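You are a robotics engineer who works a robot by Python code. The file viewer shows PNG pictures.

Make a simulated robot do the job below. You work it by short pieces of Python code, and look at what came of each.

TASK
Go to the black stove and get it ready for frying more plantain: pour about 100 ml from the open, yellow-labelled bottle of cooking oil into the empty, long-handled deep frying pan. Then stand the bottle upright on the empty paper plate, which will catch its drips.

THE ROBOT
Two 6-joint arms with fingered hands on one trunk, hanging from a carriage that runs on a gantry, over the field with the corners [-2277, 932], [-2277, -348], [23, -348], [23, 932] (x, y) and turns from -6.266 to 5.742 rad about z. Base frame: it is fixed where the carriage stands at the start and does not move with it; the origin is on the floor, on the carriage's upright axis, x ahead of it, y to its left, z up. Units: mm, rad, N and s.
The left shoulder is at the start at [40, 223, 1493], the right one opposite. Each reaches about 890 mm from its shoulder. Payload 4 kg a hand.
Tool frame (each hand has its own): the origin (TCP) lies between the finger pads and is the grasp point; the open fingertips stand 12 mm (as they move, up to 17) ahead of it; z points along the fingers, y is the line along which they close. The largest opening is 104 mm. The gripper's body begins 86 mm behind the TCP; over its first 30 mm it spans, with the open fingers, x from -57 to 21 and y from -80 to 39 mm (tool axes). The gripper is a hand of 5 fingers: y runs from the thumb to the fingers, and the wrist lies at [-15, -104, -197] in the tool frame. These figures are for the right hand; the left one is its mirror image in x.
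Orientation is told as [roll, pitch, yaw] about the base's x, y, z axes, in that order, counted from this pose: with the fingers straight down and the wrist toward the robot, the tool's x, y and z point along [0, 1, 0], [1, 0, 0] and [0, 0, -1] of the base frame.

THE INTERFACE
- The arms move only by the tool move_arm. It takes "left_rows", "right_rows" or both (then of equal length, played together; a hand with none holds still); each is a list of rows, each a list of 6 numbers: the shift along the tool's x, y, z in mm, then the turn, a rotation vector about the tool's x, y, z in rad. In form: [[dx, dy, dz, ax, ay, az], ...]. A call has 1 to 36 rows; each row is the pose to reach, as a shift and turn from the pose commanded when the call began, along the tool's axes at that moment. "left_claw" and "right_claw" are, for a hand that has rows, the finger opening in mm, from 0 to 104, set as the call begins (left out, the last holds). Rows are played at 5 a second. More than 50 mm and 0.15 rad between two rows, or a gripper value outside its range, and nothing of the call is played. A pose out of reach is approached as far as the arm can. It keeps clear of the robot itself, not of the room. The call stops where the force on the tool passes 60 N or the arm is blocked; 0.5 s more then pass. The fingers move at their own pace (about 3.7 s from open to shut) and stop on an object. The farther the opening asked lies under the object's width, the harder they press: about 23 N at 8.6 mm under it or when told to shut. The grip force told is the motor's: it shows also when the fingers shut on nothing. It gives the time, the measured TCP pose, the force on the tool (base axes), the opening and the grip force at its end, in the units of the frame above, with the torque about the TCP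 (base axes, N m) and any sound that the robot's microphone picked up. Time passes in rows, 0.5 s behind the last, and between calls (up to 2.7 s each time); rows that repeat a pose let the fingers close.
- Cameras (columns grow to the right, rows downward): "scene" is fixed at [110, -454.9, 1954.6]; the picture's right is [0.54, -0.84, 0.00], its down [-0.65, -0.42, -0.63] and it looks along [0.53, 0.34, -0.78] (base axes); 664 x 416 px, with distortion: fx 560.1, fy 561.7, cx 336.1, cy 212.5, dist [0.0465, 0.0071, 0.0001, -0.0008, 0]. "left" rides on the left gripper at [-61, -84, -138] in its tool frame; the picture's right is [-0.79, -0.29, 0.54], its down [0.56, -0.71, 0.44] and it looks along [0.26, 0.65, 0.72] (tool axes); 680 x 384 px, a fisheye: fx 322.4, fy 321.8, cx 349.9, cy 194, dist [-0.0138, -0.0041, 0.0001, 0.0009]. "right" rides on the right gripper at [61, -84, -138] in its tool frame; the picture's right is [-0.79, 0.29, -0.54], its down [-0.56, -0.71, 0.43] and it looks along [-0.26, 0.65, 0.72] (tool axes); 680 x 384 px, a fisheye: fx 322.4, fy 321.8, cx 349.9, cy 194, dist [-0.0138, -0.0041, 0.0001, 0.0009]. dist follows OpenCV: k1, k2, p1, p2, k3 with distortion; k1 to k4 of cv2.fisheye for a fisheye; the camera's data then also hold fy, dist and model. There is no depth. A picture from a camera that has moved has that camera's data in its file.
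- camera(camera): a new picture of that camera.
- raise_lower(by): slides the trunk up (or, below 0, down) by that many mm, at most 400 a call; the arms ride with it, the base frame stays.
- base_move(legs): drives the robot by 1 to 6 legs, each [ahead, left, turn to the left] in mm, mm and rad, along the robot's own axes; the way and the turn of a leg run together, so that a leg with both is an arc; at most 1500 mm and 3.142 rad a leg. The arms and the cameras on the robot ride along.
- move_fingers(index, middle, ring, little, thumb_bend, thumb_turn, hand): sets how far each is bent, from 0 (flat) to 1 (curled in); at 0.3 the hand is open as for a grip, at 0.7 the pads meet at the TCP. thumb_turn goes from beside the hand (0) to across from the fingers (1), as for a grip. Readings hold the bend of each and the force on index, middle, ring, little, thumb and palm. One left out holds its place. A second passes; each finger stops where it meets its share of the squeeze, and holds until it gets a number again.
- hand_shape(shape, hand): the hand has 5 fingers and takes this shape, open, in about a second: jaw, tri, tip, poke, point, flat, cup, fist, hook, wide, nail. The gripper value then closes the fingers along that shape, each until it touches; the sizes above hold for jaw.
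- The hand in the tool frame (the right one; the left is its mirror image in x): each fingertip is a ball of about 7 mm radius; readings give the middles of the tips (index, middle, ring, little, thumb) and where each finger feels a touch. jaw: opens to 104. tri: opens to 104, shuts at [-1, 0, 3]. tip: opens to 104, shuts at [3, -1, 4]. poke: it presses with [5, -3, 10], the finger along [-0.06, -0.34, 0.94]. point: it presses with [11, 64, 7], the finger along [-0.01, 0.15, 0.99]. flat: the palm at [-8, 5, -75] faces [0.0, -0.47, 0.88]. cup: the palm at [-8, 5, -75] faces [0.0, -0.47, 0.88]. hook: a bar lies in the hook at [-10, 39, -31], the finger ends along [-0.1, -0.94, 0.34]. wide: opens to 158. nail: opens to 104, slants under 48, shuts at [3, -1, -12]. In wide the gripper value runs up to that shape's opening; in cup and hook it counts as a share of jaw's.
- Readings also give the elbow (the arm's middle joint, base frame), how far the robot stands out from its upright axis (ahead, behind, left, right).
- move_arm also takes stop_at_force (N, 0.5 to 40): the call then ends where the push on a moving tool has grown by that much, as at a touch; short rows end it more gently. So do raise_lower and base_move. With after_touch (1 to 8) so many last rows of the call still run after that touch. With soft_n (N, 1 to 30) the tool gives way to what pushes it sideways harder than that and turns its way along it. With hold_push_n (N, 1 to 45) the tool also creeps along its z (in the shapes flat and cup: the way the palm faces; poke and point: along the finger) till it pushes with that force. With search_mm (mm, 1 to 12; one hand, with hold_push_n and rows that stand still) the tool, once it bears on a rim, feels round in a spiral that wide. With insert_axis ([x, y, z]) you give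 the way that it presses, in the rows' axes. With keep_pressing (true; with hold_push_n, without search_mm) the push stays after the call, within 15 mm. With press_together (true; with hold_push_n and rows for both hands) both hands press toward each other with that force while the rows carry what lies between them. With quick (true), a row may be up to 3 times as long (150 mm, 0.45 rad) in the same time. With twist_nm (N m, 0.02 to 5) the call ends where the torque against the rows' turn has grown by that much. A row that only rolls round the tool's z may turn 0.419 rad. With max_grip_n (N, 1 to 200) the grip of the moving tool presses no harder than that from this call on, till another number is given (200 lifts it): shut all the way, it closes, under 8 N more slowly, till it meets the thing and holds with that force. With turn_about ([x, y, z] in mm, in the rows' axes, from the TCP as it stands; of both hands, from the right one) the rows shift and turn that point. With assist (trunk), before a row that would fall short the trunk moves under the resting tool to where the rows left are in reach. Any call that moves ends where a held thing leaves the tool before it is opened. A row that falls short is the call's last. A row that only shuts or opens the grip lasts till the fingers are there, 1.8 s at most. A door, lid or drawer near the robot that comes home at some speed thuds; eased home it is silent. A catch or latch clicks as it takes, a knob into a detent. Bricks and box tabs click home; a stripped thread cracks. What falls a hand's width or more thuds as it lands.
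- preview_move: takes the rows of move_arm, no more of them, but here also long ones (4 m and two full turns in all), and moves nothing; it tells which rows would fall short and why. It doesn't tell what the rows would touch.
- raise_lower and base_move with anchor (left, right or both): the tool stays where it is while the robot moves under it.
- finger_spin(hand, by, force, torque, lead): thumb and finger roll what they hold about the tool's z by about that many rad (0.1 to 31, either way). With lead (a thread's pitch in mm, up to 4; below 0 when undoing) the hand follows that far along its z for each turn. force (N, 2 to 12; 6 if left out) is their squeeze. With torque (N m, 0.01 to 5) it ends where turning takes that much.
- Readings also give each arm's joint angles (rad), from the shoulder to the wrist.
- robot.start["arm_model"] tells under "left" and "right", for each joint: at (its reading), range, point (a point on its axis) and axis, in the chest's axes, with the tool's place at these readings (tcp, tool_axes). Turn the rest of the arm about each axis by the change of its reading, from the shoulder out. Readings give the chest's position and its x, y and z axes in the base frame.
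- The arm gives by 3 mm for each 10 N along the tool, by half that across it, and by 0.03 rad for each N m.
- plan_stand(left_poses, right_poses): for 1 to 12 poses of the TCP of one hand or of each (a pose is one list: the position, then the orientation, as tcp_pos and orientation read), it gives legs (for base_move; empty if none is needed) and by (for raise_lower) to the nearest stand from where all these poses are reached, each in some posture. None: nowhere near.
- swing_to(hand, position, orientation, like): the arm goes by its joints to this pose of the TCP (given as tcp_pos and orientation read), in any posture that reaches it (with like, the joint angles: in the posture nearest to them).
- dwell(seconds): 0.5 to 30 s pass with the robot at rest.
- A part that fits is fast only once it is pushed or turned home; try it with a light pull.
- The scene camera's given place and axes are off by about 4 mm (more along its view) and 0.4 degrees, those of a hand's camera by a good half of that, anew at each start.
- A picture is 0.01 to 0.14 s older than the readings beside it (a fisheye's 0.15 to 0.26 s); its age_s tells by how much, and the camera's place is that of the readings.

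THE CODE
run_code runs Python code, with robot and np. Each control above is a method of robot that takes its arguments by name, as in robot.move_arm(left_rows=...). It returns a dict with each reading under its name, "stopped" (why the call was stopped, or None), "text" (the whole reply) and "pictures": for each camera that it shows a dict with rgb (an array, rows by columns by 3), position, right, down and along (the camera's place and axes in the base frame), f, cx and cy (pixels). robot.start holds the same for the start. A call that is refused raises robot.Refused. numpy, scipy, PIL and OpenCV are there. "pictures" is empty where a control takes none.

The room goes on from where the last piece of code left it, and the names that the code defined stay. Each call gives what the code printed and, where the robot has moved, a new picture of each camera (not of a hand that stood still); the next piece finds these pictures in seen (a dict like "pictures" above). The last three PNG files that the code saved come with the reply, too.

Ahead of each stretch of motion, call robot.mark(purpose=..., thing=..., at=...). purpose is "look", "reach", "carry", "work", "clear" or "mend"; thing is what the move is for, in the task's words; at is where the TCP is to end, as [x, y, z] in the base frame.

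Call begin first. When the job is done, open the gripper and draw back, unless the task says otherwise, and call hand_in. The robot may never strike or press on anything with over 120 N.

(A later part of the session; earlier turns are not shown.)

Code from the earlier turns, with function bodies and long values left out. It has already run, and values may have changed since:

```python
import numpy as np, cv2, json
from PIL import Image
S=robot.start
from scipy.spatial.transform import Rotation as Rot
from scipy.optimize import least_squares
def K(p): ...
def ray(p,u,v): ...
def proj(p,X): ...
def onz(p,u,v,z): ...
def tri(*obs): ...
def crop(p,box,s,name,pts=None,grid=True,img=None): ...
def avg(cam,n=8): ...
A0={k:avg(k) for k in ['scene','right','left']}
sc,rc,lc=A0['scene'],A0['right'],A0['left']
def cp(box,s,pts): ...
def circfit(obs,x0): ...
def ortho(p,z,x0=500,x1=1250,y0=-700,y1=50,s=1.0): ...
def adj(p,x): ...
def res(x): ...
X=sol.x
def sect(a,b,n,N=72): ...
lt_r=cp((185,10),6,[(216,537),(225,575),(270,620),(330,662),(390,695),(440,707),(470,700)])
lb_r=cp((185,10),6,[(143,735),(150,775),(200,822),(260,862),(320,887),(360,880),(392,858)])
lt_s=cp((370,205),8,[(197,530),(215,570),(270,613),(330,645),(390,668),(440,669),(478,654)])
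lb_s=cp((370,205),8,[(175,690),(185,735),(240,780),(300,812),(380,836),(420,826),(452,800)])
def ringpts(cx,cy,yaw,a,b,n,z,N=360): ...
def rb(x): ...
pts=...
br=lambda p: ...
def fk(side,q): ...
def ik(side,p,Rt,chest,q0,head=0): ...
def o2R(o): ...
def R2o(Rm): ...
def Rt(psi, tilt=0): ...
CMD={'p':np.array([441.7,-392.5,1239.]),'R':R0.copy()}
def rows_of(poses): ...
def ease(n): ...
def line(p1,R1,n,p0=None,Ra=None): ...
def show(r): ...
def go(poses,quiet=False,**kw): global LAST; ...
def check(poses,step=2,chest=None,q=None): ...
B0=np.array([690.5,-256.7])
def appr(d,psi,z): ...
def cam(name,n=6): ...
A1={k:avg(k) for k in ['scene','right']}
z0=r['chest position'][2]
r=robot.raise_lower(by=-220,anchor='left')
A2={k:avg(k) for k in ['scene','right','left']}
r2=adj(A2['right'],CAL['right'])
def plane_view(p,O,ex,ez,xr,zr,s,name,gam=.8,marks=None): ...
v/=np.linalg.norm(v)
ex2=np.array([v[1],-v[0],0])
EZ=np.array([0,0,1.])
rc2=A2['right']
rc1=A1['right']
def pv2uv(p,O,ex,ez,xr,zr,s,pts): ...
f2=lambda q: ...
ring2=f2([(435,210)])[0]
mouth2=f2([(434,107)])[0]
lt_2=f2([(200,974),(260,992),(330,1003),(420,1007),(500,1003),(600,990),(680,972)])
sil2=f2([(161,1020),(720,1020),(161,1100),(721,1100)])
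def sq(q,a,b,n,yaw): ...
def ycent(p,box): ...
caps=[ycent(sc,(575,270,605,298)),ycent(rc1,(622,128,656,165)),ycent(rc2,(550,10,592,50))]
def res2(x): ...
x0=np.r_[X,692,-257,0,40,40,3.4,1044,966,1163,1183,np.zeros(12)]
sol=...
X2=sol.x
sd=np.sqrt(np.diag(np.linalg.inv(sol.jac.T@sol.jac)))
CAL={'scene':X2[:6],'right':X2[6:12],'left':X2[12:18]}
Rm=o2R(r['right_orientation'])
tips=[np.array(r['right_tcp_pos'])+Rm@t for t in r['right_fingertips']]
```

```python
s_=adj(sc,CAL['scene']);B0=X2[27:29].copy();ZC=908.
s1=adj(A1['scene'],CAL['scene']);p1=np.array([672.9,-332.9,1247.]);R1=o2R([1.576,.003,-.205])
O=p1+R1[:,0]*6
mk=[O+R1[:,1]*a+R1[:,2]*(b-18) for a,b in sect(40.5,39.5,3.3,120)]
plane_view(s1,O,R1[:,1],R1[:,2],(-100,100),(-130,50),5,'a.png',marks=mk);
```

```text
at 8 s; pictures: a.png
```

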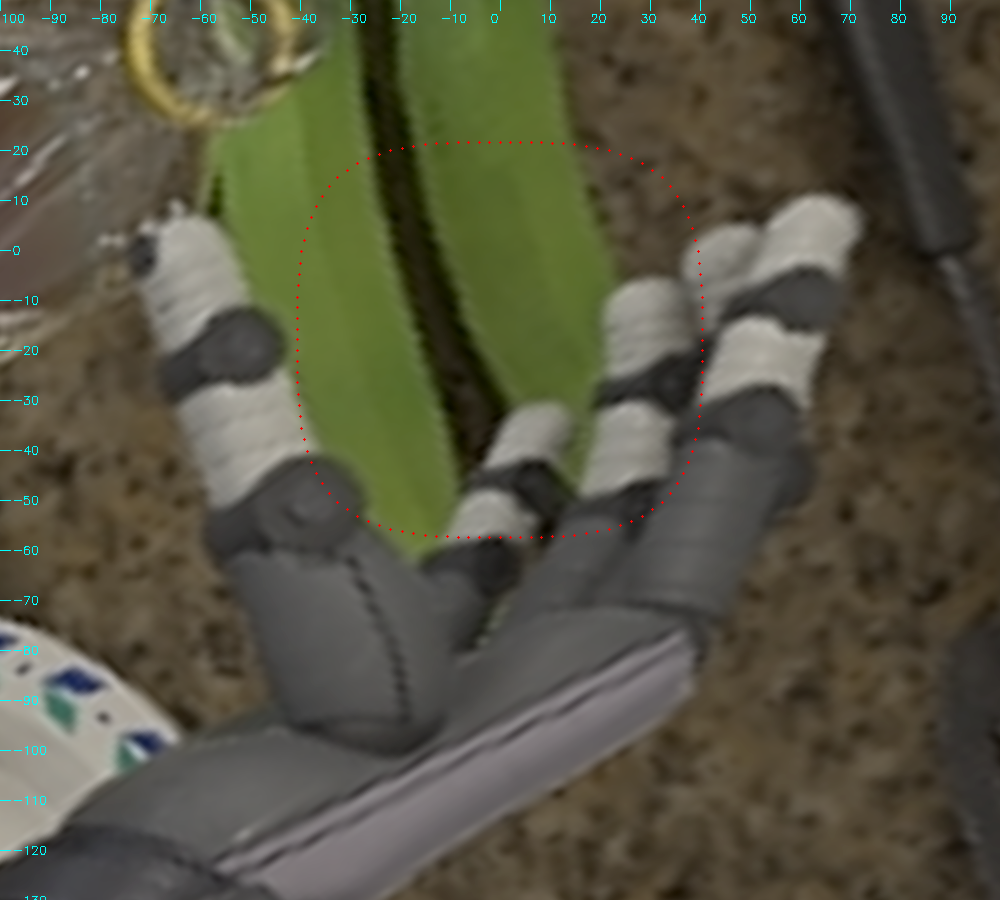

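```python
CMD['p']=np.array([673.9,-334.8,1027.5])
pa=CMD['p'].copy();path=[]
for s in ease(11):
    p,Rm=appr(80-70*s,78+13*min(1,s*1.4),1027.5-15.5*s)
    p=p+(pa-appr(80,78,1027.5)[0])*max(0,1-2*s);path.append((p,Rm))
r=go(path)
A3={k:avg(k) for k in ['scene','right']};G3=r
crop(A3['scene'],(360,205,560,416),5,'a.png')
crop(A3['right'],(0,0,680,384),2,'b.png',grid=False)
```

```text
t 10.3 stopped None
   right_tcp_pos: [692.4, -266.8, 1011.3]
   right_orientation: [1.575, 0.002, 0.021]
   right_wrist_force: [0.2, 0.1, -0.8]
   right_torque: [-0.01, -0.01, 0.01]
   right_gripper_width: 103.8
   right_gripper_force: 0.0
   right_shape: jaw
   right_bend: [0.3, 0.3, 0.3, 0.3, 0.3, 0.98]
   right_finger forces: [0.1, 0.0, 0.0, 0.0, 0.0, 0.0]
   right_fingertips: [[11.3, 58.5, 3.8], [-9.7, 58.9, 4.4], [-30.5, 58.4, 0.1], [-54.6, 55.3, -18.7], [-0.1, -59.3, 2.1]]
   right_joint angles: [0.904, 0.407, 0.0, 0.581, 1.834, -1.281, -0.044]
   right_elbow: [307.0, -357.4, 1102.6]
   right joints allow a turn about the tool's z of: [1.047, 0.0]
   robot x, y, heading: [-0.3, -3.1, 0.0]
   stands out: [770.0, 94.0, 487.0, 519.0]
   chest position: [0.1, -0.2, 1272.4]
at 10 s; pictures: scene, right, a.png, b.png
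```

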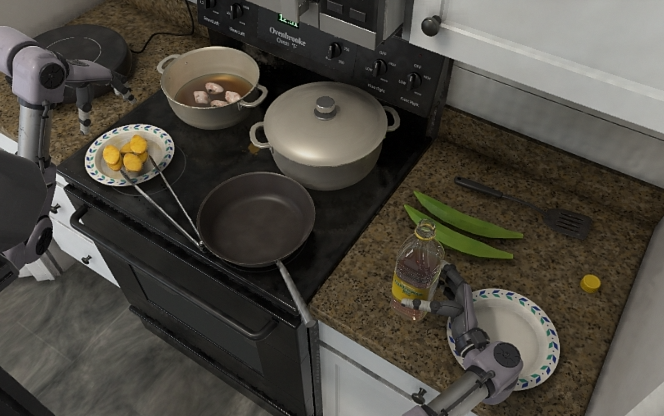

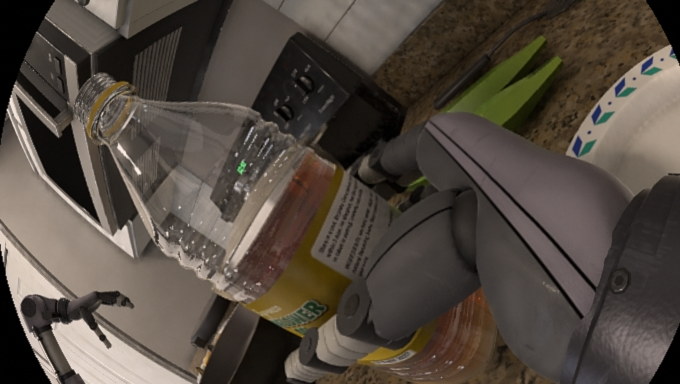

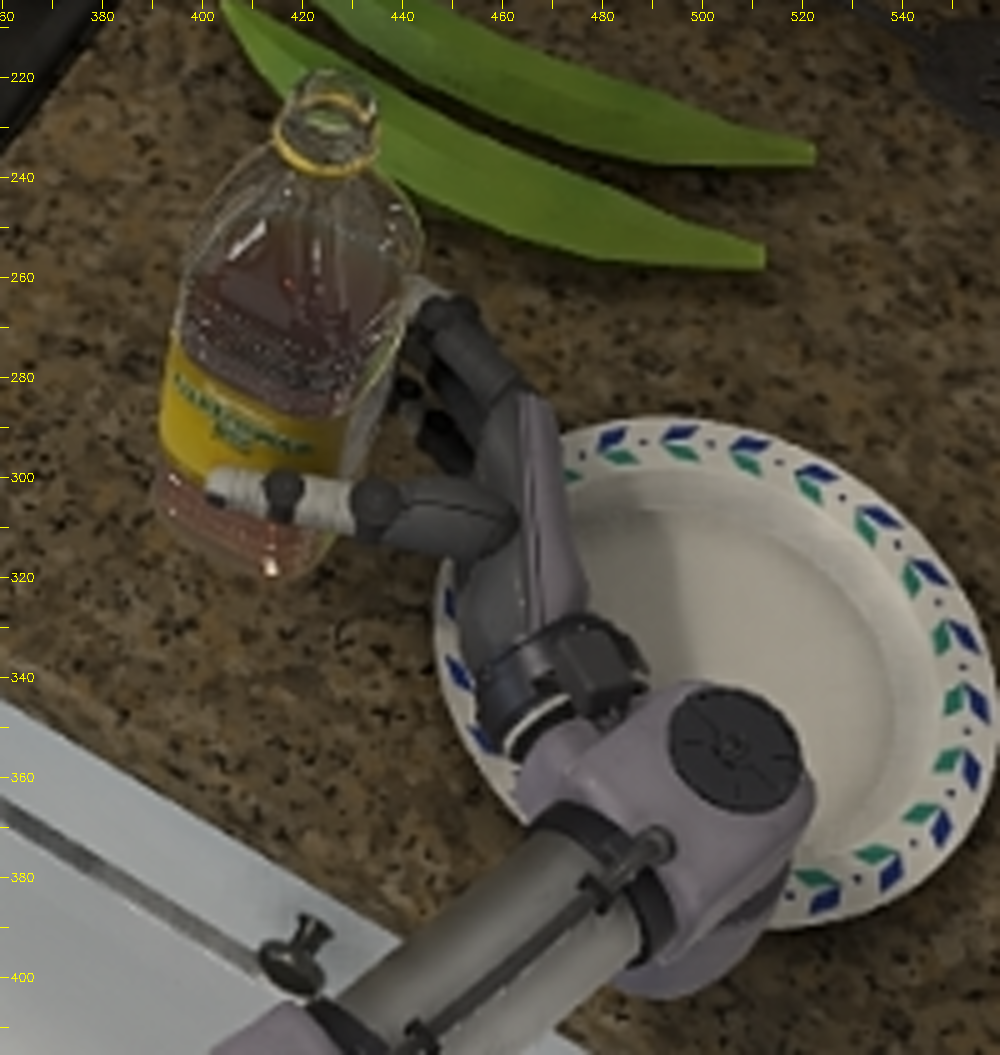

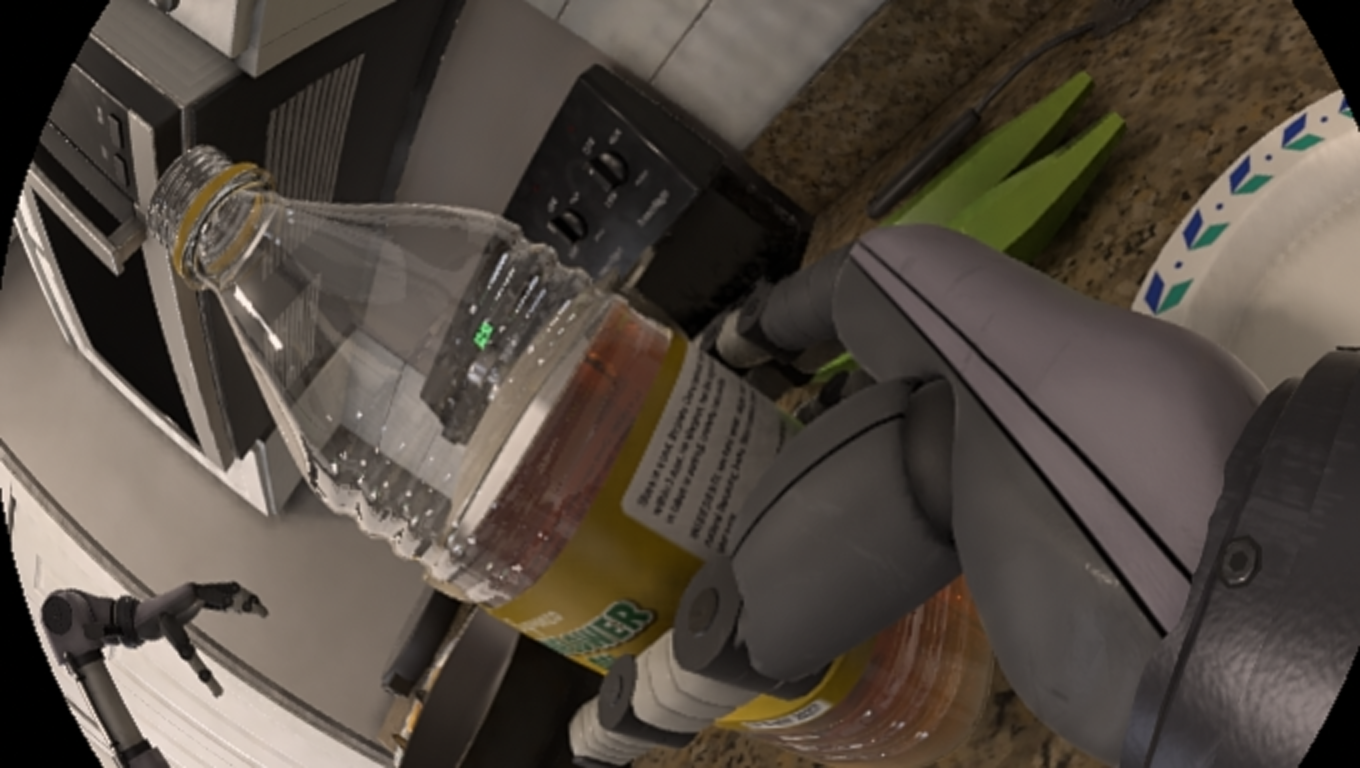

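```python
r=go([(CMD['p'],CMD['R'])]*2,right_claw=60)
A4={k:avg(k) for k in ['scene','right']};G4=r
crop(A4['scene'],(360,205,560,416),5,'a.png')
crop(A4['right'],(0,0,680,384),2,'b.png',grid=False)
```

```text
t 12.0 stopped None
   right_tcp_pos: [692.2, -266.8, 1011.6]
   right_orientation: [1.577, -0.002, 0.019]
   right_wrist_force: [-0.6, 1.4, 1.1]
   right_mean force: [0.01, -0.03, 0.5]
   right_torque: [-0.02, -0.07, 0.01]
   right_gripper_width: 71.3
   right_gripper_force: 22.8
   right_shape: jaw
   right_bend: [0.42, 0.42, 0.43, 0.44, 0.44, 0.99]
   right_finger forces: [10.2, 5.0, 2.7, 2.4, 21.4, 0.0]
   right_fingertips: [[8.2, 43.0, 4.9], [-11.0, 43.6, 4.2], [-29.2, 43.3, -0.1], [-51.9, 40.7, -11.9], [0.9, -42.4, 3.1]]
   right_touch: [[8.9, 37.6, 4.7], [-10.0, 37.7, 3.4], [-29.7, 37.9, 1.3], [-52.1, 36.2, -14.0], [-0.4, -37.6, 3.3]]
   right_joint angles: [0.904, 0.407, 0.0, 0.581, 1.836, -1.283, -0.045]
   right_elbow: [307.0, -357.4, 1102.6]
   right joints allow a turn about the tool's z of: [1.047, 0.0]
   robot x, y, heading: [-0.3, -3.1, 0.0]
   stands out: [765.0, 94.0, 487.0, 519.0]
   chest position: [0.1, -0.2, 1272.4]
at 12 s; pictures: scene, right, a.png, b.png
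```

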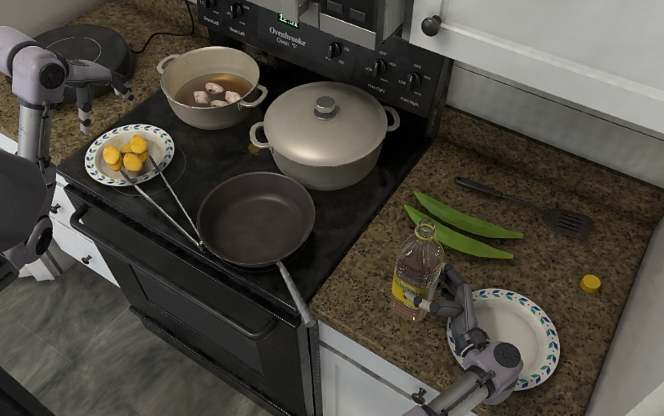

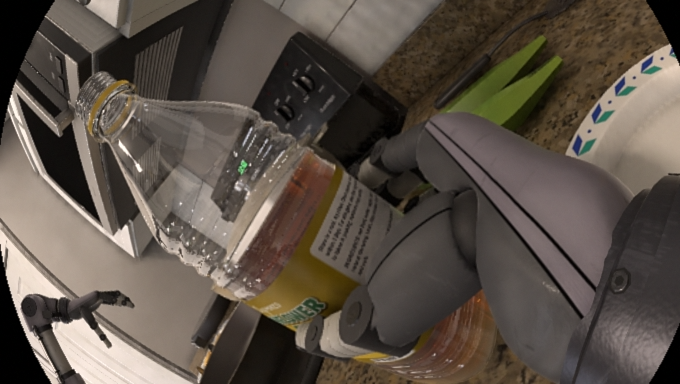

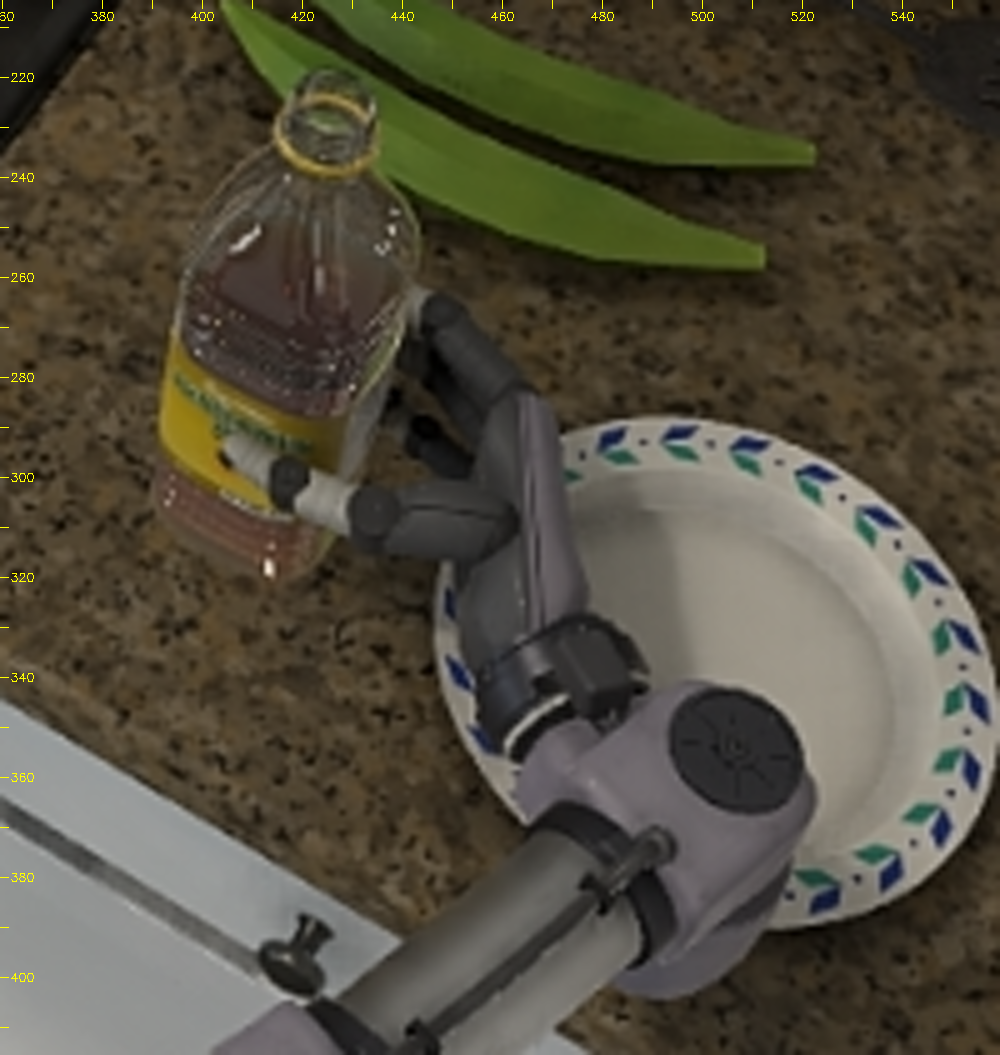

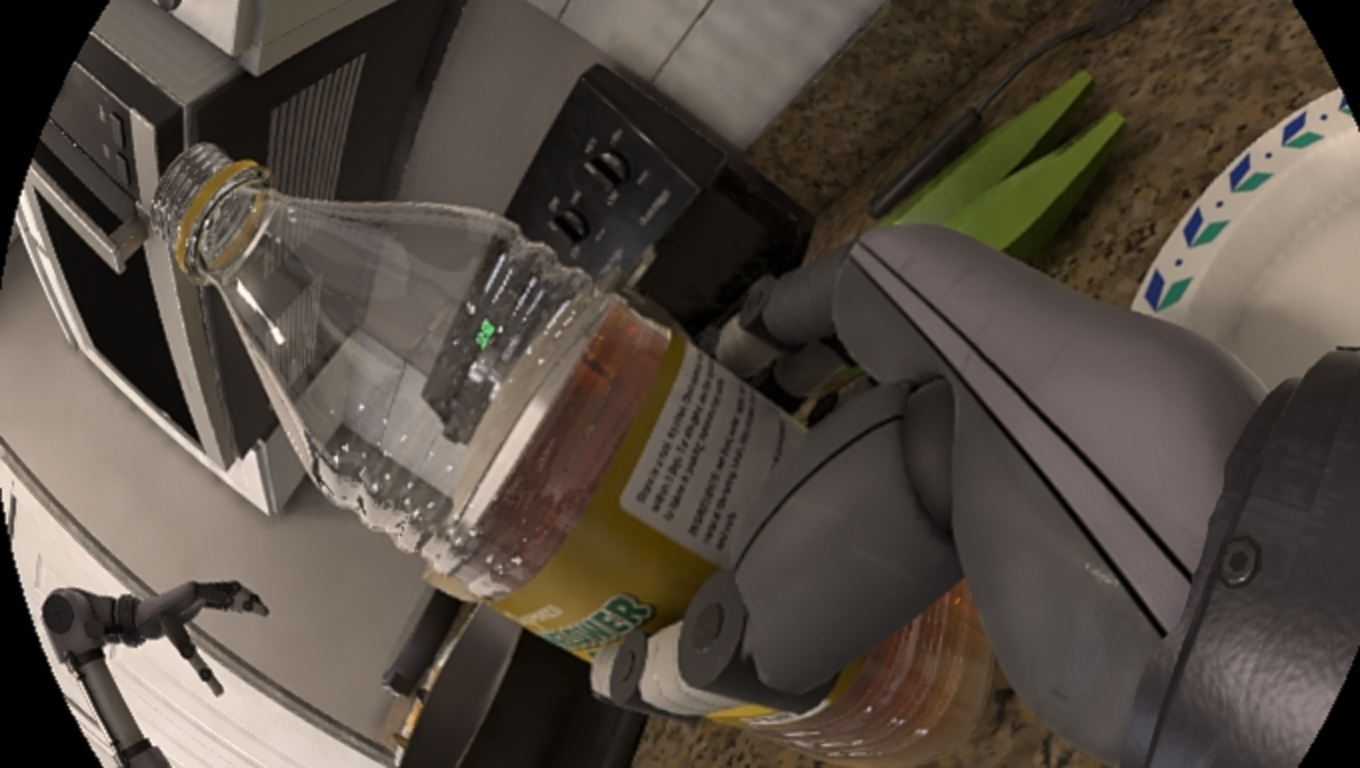

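```python
robot.mark(purpose='carry',thing='bottle of cooking oil',at=[690,-60,1075])
r=go(line(CMD['p']+[0,8,45],CMD['R'],7))
W=[]
for i in range(3):
    r=robot.dwell(seconds=1.5);LAST=r;W.append(r['right_mean force']);print(r['time_s'],r['right_mean force'],r['right_torque'],r['right_tcp_pos'],r['right_orientation'])
show(r)
A5={k:avg(k) for k in ['scene','right','left']};G5=r
crop(A5['right'],(0,0,680,384),2,'b.png',grid=False)
```

```text
t 14.7 stopped None
   right_tcp_pos: [694.2, -258.3, 1058.2]
   right_orientation: [1.575, 0.001, 0.016]
   right_wrist_force: [-0.7, 1.0, -6.6]
   right_torque: [-0.06, -0.02, 0.01]
   right_gripper_width: 70.2
   right_gripper_force: 22.5
   right_shape: jaw
   right_bend: [0.42, 0.42, 0.43, 0.43, 0.45, 0.99]
   right_finger forces: [10.2, 5.1, 2.9, 3.9, 21.9, 0.0]
   right_fingertips: [[8.2, 43.0, 4.9], [-11.0, 43.6, 4.2], [-29.2, 43.3, -0.1], [-51.9, 40.7, -11.9], [0.5, -41.7, 3.3]]
   right_touch: [[8.1, 39.0, 4.6], [-9.7, 37.7, 3.9], [-30.1, 38.1, 0.5], [-51.9, 35.9, -14.5], [-0.1, -37.6, 2.1]]
   right_joint angles: [0.803, 0.421, 0.0, 0.911, 1.796, -1.208, 0.195]
   right_elbow: [288.4, -361.4, 1075.5]
   right joints allow a turn about the tool's z of: [1.222, -0.349]
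   robot x, y, heading: [-0.3, -3.1, 0.0]
   stands out: [766.0, 94.0, 487.0, 511.0]
   chest position: [-0.3, -0.0, 1272.4]
16.2 [0.01, 0.0, -7.51] [-0.04, -0.04, -0.03] [694.1, -258.3, 1058.1] [1.575, 0.001, 0.016]
17.7 [-0.08, 0.1, -7.17] [-0.05, -0.01, 0.01] [694.1, -258.3, 1058.1] [1.575, 0.001, 0.016]
19.2 [0.06, 0.06, -7.36] [-0.07, 0.04, -0.01] [694.1, -258.3, 1058.1] [1.575, 0.001, 0.016]
t 19.2 stopped None
   right_tcp_pos: [694.1, -258.3, 1058.1]
   right_orientation: [1.575, 0.001, 0.016]
   right_wrist_force: [-0.3, -0.7, -6.4]
   right_mean force: [0.06, 0.06, -7.36]
   right_torque: [-0.07, 0.04, -0.01]
   right_gripper_width: 69.0
   right_gripper_force: 22.8
   right_shape: jaw
   right_bend: [0.42, 0.42, 0.42, 0.43, 0.47, 0.99]
   right_finger forces: [10.3, 5.4, 2.6, 3.3, 21.3, 0.0]
   right_fingertips: [[9.1, 43.4, 4.6], [-10.5, 43.6, 4.2], [-29.2, 43.3, -0.1], [-52.4, 40.5, -11.8], [-0.5, -42.0, 3.4]]
   right_touch: [[10.0, 38.4, 4.9], [-10.6, 39.0, 5.2], [-29.9, 38.4, 1.8], [-50.6, 36.6, -13.4], [-0.3, -36.4, 2.5]]
   right_joint angles: [0.803, 0.421, 0.0, 0.911, 1.796, -1.208, 0.195]
   right_elbow: [288.4, -361.4, 1075.5]
   robot x, y, heading: [-0.3, -3.1, 0.0]
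   stands out: [766.0, 94.0, 487.0, 511.0]
   chest position: [-0.3, -0.0, 1272.4]
at 19 s; pictures: scene, right, b.png
```

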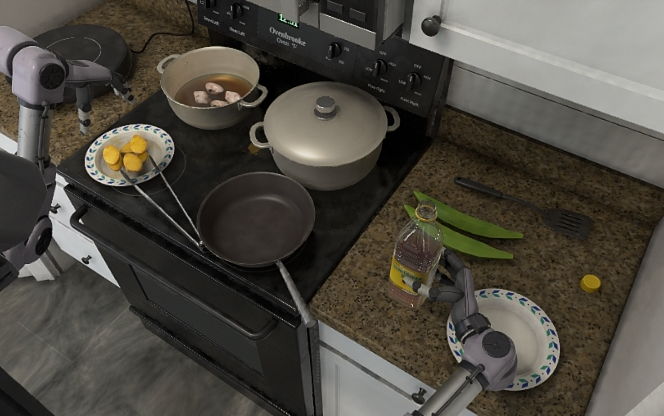

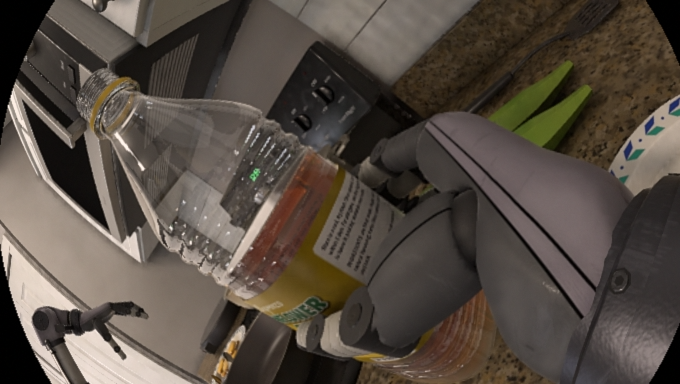

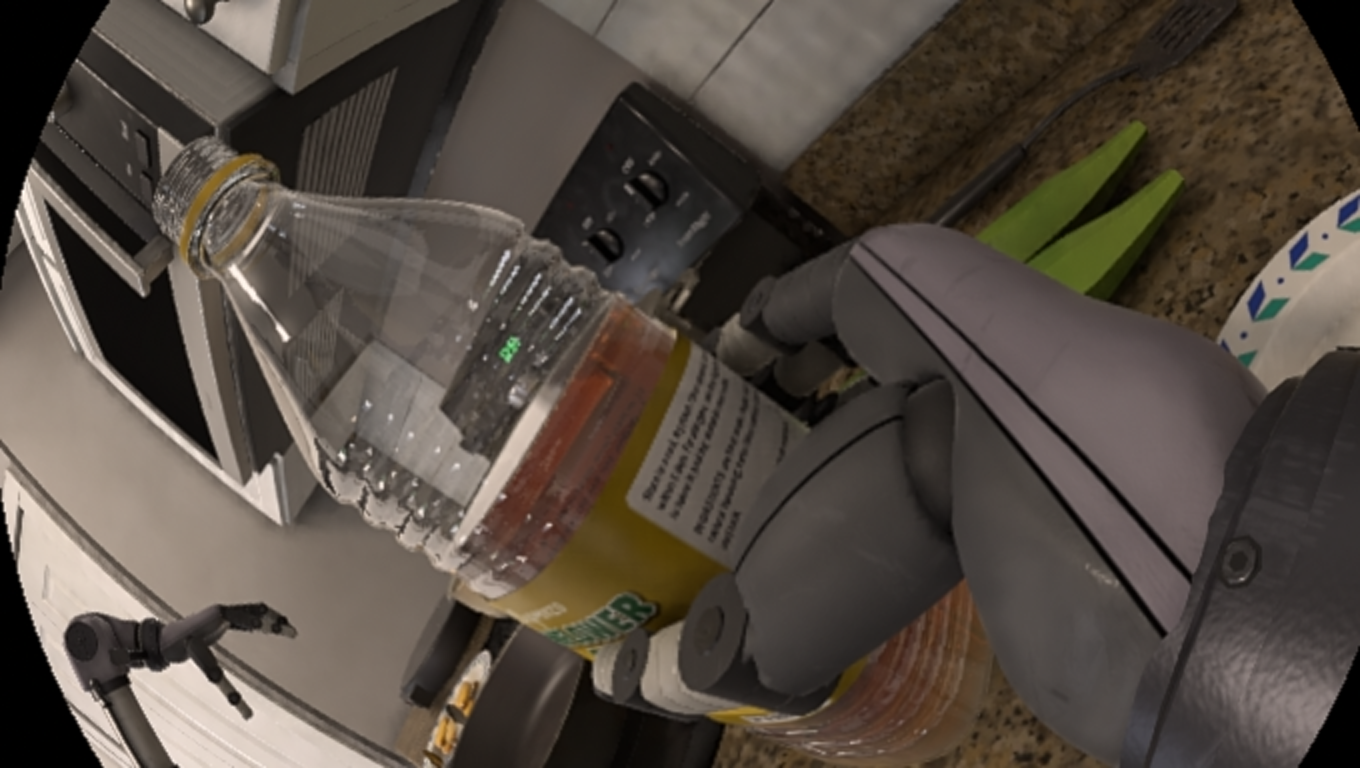

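```python
# bottle frame: origin base centre, z up the axis, x,y as base axes at the start
HP=np.array([0,4,12,150,172,185,192,202,212,222,232,242,247,272.5])
AP=np.array([30,35,39,39,38.7,38.3,37,33.4,28.3,23.7,19.4,16,14.6,14.6])
NP=np.array([3.3,3.3,3.3,3.3,3.3,3.3,3.2,3.0,2.75,2.5,2.3,2.1,2,2])
WALL=1.3
g=np.arange(-40,40.1,1.);hh=np.arange(2.5,272.5,1.);GX,GY,GH=np.meshgrid(g,g,hh,indexing='ij')
aa=np.interp(GH,HP,AP)-WALL;nn=np.interp(GH,HP,NP);m=(np.abs(GX/aa)**nn+np.abs(GY/aa)**nn)<=1
VOX=np.stack([GX[m],GY[m],GH[m]],1);print('cap',len(VOX)/1e3,'V0',(VOX[:,2]<150.5).sum()/1e3)
for t in [70,74,76,77,78,79,80,81,82,83,84,85,86]:
    up=np.array([0,-np.sin(np.radians(t)),np.cos(np.radians(t))]);k=VOX@up<np.array([0,13.3,272.5])@up
    print(t,k.sum()/1e3,VOX[k].mean(0).round(1))
# bottle in tool frame
p3=np.array(G3['right_tcp_pos']);R3=o2R(G3['right_orientation'])
Rb0=R3.T@Rot.from_euler('z',X2[29]).as_matrix();tb0=R3.T@(np.r_[B0,ZC]-p3);print(tb0,Rb0)
def toolcam(p,rd):
    q=adj(p,CAL['right']);Rm=o2R(rd['right_orientation']);t=np.array(rd['right_tcp_pos'])
    q['position']=Rm.T@(q['position']-t)
    for k in('right','down','along'): q[k]=Rm.T@q[k]
    return q
TC=toolcam(A3['right'],G3);print(TC['position'],TC['along'],toolcam(A5['right'],G5)['position'],toolcam(A5['right'],G5)['along'])
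SURF=np.vstack([np.c_[sect(np.interp(h,HP,AP),np.interp(h,HP,AP),np.interp(h,HP,NP),48),np.full(48,h)] for h in [0,12,30,55.4,80,105,134.2,150,170,185,200,215,230,247,272.5]])
LIP=np.array([0,14,272.5])
def lip_pose(lip,psi,tilt):
    Rm=Rt(psi,tilt);return np.array(lip,float)-Rm@(tb0+Rb0@LIP),Rm
for psi in (100,106,112):
    check([lip_pose((665,118,1022),psi,t) for t in (70,80,86)],1,q=[.9,-.3,0,1.3,0,-1.5,.1])
crop(A3['right'],(40,40,520,384),3,'b.png',grid=False,pts=proj(TC,SURF@Rb0.T+tb0))
```

```text
cap 1089.93 V0 748.156
70 1004.345 [  0.    1.6 103.7]
74 948.365 [  0.    3.  100.1]
76 907.376 [ 0.  4. 98.]
77 881.996 [ 0.   4.8 97.1]
78 851.68 [ 0.   5.6 96.2]
79 815.86 [ 0.   6.8 95.6]
80 774.827 [ 0.   8.1 95.5]
81 730.708 [ 0.   9.6 95.7]
82 685.004 [ 0.  11.2 96.1]
83 638.664 [ 0.  12.8 96.6]
84 592.158 [ 0.  14.4 97.3]
85 545.759 [ 0.  16.  98.1]
86 499.62 [ 0.  17.6 99.1]
[-103.336    0.871    8.824] [[ 0.002 -0.004  1.   ]
 [ 1.     0.002 -0.002]
 [-0.002  1.     0.004]]
[  60.946  -81.645 -135.188] [-0.26   0.648  0.716] [  59.531  -81.515 -136.191] [-0.261  0.644  0.719]
0 [694. -47. 987.] [ 0.83 -0.29  0.    1.2   0.1  -1.39  0.11] 0.0 elb [ 303. -126. 1071.] wr [ 605. -145. 1167.]
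1 [ 694.  -50. 1016.] [ 0.88 -0.35  0.    1.2  -0.1  -1.44  0.06] 0.0 elb [ 307. -105. 1089.] wr [ 600. -117. 1208.]
2 [ 694.  -50. 1034.] [ 0.91 -0.39  0.    1.18 -0.22 -1.46  0.03] 0.0 elb [ 309.  -91. 1101.] wr [ 596.  -96. 1230.]
0 [711. -43. 987.] [ 0.92 -0.25  0.    1.04  0.21 -1.35  0.01] 0.0 elb [ 323. -138. 1095.] wr [ 633. -150. 1167.]
1 [ 712.  -46. 1016.] [ 0.95 -0.31  0.    1.06  0.01 -1.4  -0.02] 0.0 elb [ 324. -117. 1108.] wr [ 625. -122. 1208.]
2 [ 712.  -46. 1034.] [ 0.98 -0.36  0.    1.06 -0.11 -1.42 -0.04] 0.0 elb [ 324. -103. 1117.] wr [ 619. -102. 1230.]
0 [727. -37. 987.] [ 1.04 -0.22  0.    0.82  0.32 -1.29 -0.11] 0.0 elb [ 345. -148. 1129.] wr [ 661. -152. 1167.]
1 [ 729.  -40. 1016.] [ 1.05 -0.28  0.    0.89  0.11 -1.34 -0.11] 0.0 elb [ 341. -127. 1134.] wr [ 650. -125. 1208.]
2 [ 728.  -40. 1034.] [ 1.06 -0.32  0.    0.92 -0.01 -1.36 -0.13] 0.0 elb [ 339. -114. 1139.] wr [ 642. -106. 1230.]
at 19 s; pictures: b.png
```

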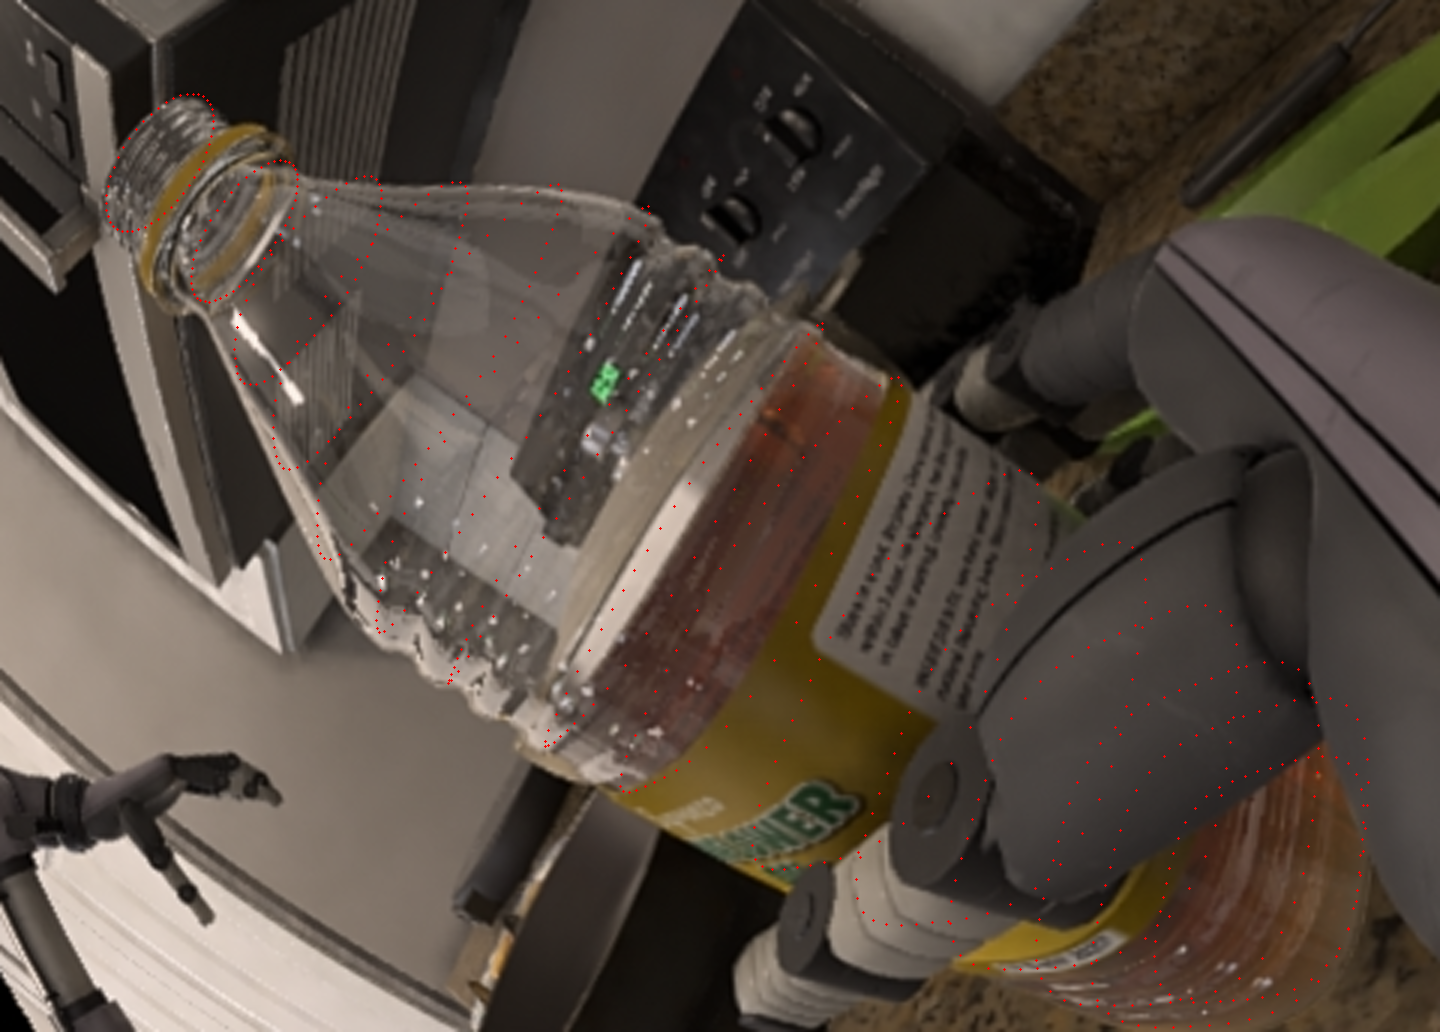

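```python
PAN=X2[19:23].copy();print(PAN)
RIM=ringpts(PAN[0],PAN[1],0,PAN[3],PAN[3],2,PAN[2],240)
HAN=np.linspace([594,15,968],[501,-136,1002],30)
DENSE=np.vstack([np.c_[sect(np.interp(h,HP,AP),np.interp(h,HP,AP),np.interp(h,HP,NP),48),np.full(48,h)] for h in np.arange(0,273,4)])
from scipy.spatial import cKDTree
def clear(poses,tb=None,Rb=None):
    tb=tb0 if tb is None else tb;Rb=Rb0 if Rb is None else Rb
    out=[]
    for p,Rm in poses:
        Wp=(np.vstack([DENSE@Rb.T+tb,[[0,-55,10],[0,-60,-30],[-55,55,0]]]))@Rm.T+p;T=cKDTree(Wp)
        out.append([T.query(RIM)[0].min(),T.query(HAN)[0].min()-12,Wp[:,2].min()-912])
    return np.array(out).round()
PP=np.array([709,-50,1040.]);PSI=106
p0=CMD['p'].copy();path=[]
for s in ease(28):
    p=p0+(PP-p0)*s;p[2]+=22*np.sin(np.pi*s)
    path.append((p,Rt(91+(PSI-91)*s,72*s)))
print(clear(path).T);print(clear([(PP,Rt(PSI,t)) for t in (72,78,82,86)]))
check(path,4);print(robot.preview_move(right_rows=rows_of(path))['text'])
print('pot',circfit([(s_,[(264,122),(285,90),(330,81),(370,95),(388,122),(370,153),(325,166),(280,152)]),(adj(lc,CAL['left']),[(400,22),(415,46),(455,56),(510,49),(550,27)])],[930,130,1040,135]))
```

```text
[664.793 126.792 976.027 132.668]
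[[206. 205. 203. 200. 197. 192. 187. 181. 174. 167. 158. 149. 140. 130.
  119. 108.  98.  87.  77.  67.  58.  50.  44.  38.  34.  30.  28.  28.]
 [168. 167. 166. 165. 163. 161. 159. 156. 154. 151. 148. 144. 141. 136.
  132. 127. 121. 115. 109. 102.  95.  89.  83.  79.  76.  74.  72.  72.]
 [ 42.  42.  42.  42.  42.  43.  44.  45.  46.  47.  48.  50.  51.  52.
   53.  53.  54.  54.  54.  54.  54.  54.  54.  54.  54.  54.  54.  54.]]
[[28. 72. 54.]
 [25. 67. 62.]
 [22. 64. 68.]
 [19. 61. 74.]]
0 [ 693. -259. 1057.] [ 0.8   0.42  0.    0.92  1.79 -1.21  0.2 ] 0.0 elb [ 286. -364. 1075.] wr [ 592. -458. 1043.]
4 [ 694. -242. 1061.] [ 0.79  0.4   0.    1.02  1.66 -1.21  0.26] 0.0 elb [ 288. -356. 1072.] wr [ 598. -444. 1067.]
8 [ 697. -209. 1068.] [ 0.82  0.32  0.    1.15  1.39 -1.28  0.34] 0.0 elb [ 298. -332. 1071.] wr [ 608. -409. 1113.]
12 [ 700. -166. 1071.] [ 0.87  0.19  0.    1.23  1.07 -1.4   0.34] 0.0 elb [ 317. -289. 1077.] wr [ 620. -353. 1163.]
16 [ 704. -122. 1065.] [ 0.92  0.03  0.    1.23  0.73 -1.49  0.26] 0.0 elb [ 332. -232. 1089.] wr [ 628. -283. 1200.]
20 [ 707.  -83. 1053.] [ 0.96 -0.13  0.    1.19  0.43 -1.51  0.14] 0.0 elb [ 336. -179. 1101.] wr [ 631. -214. 1218.]
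24 [ 708.  -57. 1043.] [ 0.97 -0.23  0.    1.13  0.23 -1.48  0.05] 0.0 elb [ 334. -144. 1109.] wr [ 630. -164. 1223.]
27 [ 709.  -50. 1040.] [ 0.98 -0.26  0.    1.11  0.18 -1.47  0.03] 0.0 elb [ 332. -136. 1111.] wr [ 629. -151. 1223.]
every row is in reach
right fingertips at the last pose, as now bent (base frame): [[748.0, -28.0, 1039.0], [754.0, -45.0, 1033.0], [758.0, -65.0, 1030.0], [763.0, -89.0, 1035.0], [669.0, -60.0, 1037.0]]
pot (array([ 946.446,  127.768, 1042.218,  150.125]), np.float64(2.379586249575149))
at 19 s; pictures: scene
```

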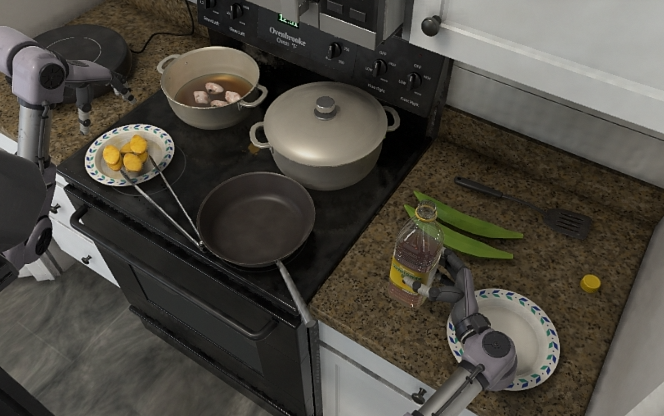

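```python
PP=np.array([709,-48,1038.])
robot.mark(purpose='carry',thing='bottle of cooking oil',at=PP.tolist())
path=[]
for s in ease(26):
    p=p0+(PP-p0)*s;p[2]+=12*np.sin(np.pi*s)
    path.append((p,Rt(91+(PSI-91)*s,68*s)))
r=go(path);TILT=68
A6={k:avg(k) for k in ['scene','right','left']};G6=r
crop(A6['right'],(0,0,680,384),2,'b.png',grid=False)
crop(A6['left'],(480,0,680,240),4,'c.png')
```

```text
t 24.9 stopped None
   right_tcp_pos: [709.0, -46.7, 1040.0]
   right_orientation: [0.384, 0.003, 0.279]
   right_wrist_force: [0.4, -0.8, -6.1]
   right_torque: [0.06, 0.02, -0.03]
   right_gripper_width: 69.1
   right_gripper_force: 23.5
   right_shape: jaw
   right_bend: [0.41, 0.42, 0.42, 0.44, 0.47, 0.99]
   right_finger forces: [11.3, 5.1, 2.9, 0.9, 20.7, 0.0]
   right_fingertips: [[9.9, 44.6, 4.4], [-10.5, 43.6, 4.2], [-29.2, 43.3, -0.1], [-52.4, 40.5, -11.8], [1.1, -42.3, 3.0]]
   right_touch: [[9.2, 40.1, 5.1], [-9.6, 39.2, 4.6], [-30.0, 37.5, 1.3], [-51.0, 36.0, -9.4], [1.2, -37.0, 2.6]]
   right_joint angles: [0.976, -0.234, 0.0, 1.107, 0.253, -1.464, 0.058]
   right_elbow: [334.3, -142.7, 1109.1]
   right joints allow a turn about the tool's z of: [1.222, -0.873]
   robot x, y, heading: [-0.3, -3.1, 0.0]
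   stands out: [786.0, 94.0, 487.0, 290.0]
   chest position: [-0.3, -0.2, 1272.3]
at 25 s; pictures: scene, right, b.png, c.png
```

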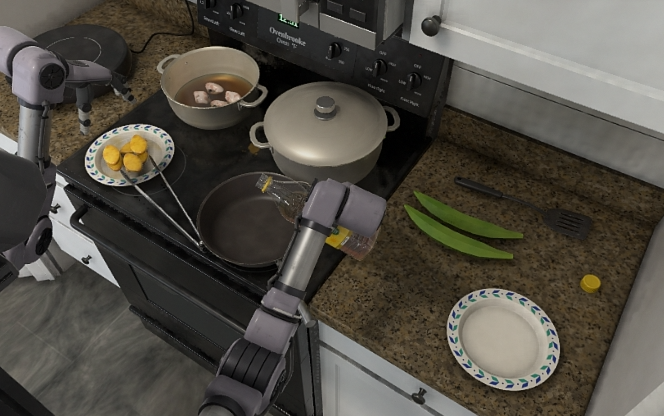

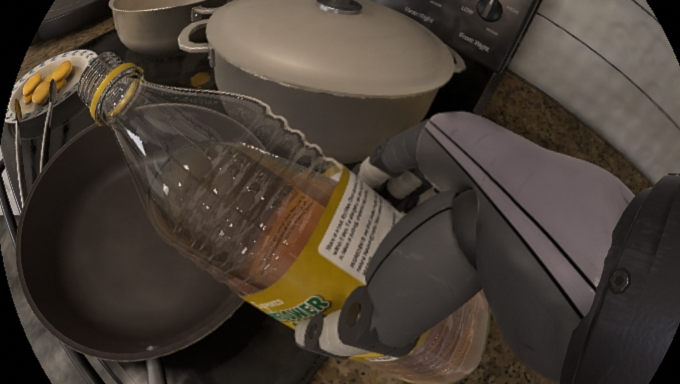

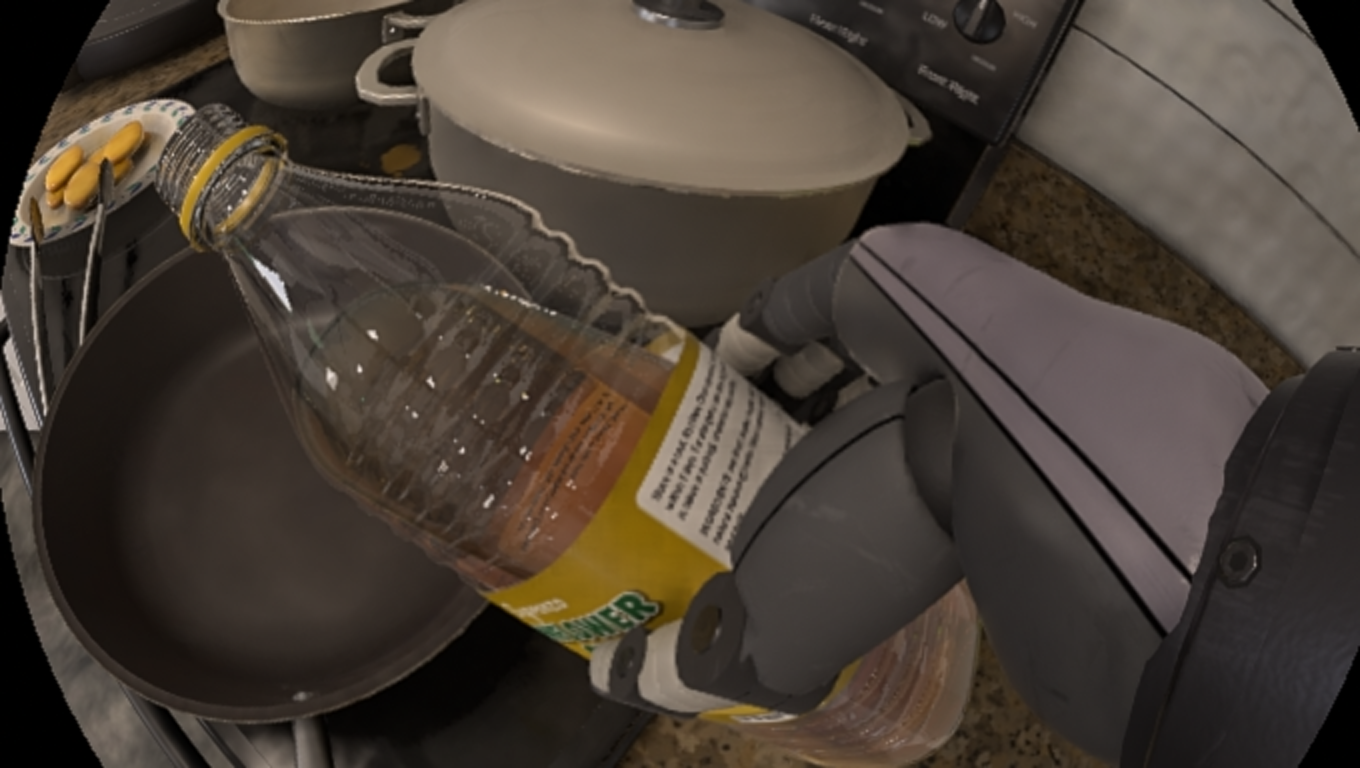

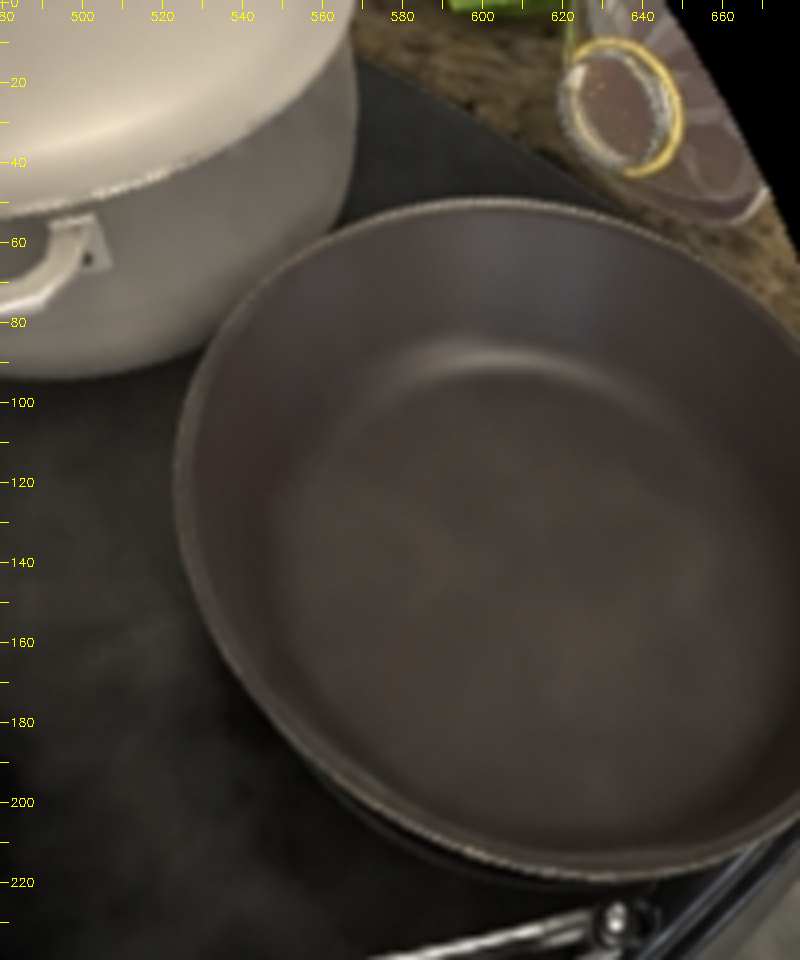

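```python
from scipy.ndimage import map_coordinates
# tool-frame hand camera, averaged over readings
tcs=[toolcam(A['right'],G) for A,G in [(A0,S),(A3,G3),(A4,G4),(A5,G5),(A6,G6)]]
TC=dict(tcs[0])
for k in('position','right','down','along'): TC[k]=np.mean([t[k] for t in tcs],0)
TC=adj(TC,np.zeros(6));print(TC['position'])
def yel(rgb):
    a=rgb.astype(np.float32);return np.clip(((a[...,1]-a[...,2])/(a[...,1]+a[...,2]+25)-.15)/.3,0,1)
def txt(rgb):
    g=np.log(rgb[...,0].astype(np.float32)+10);return cv2.GaussianBlur(g,(0,0),1)-cv2.GaussianBlur(g,(0,0),4)
ims=[]
for A in (A3,A5,A6):
    ims.append(cv2.resize(A['right']['rgb'][45:155,65:155],None,fx=6,fy=6,interpolation=cv2.INTER_CUBIC))
ys=[cv2.resize((yel(A['right']['rgb'])*255).astype(np.uint8)[45:155,65:155],None,fx=6,fy=6)[...,None].repeat(3,2) for A in (A3,A5,A6)]
Image.fromarray(np.vstack([np.hstack(ims),np.hstack(ys)])).save('a.png')
crop(A5['right'],(230,150,420,345),5,'b.png')
crop(A6['scene'],(240,160,390,270),7,'c.png')
```

```text
[  60.189  -81.564 -135.641]
at 25 s; pictures: a.png, b.png, c.png
```

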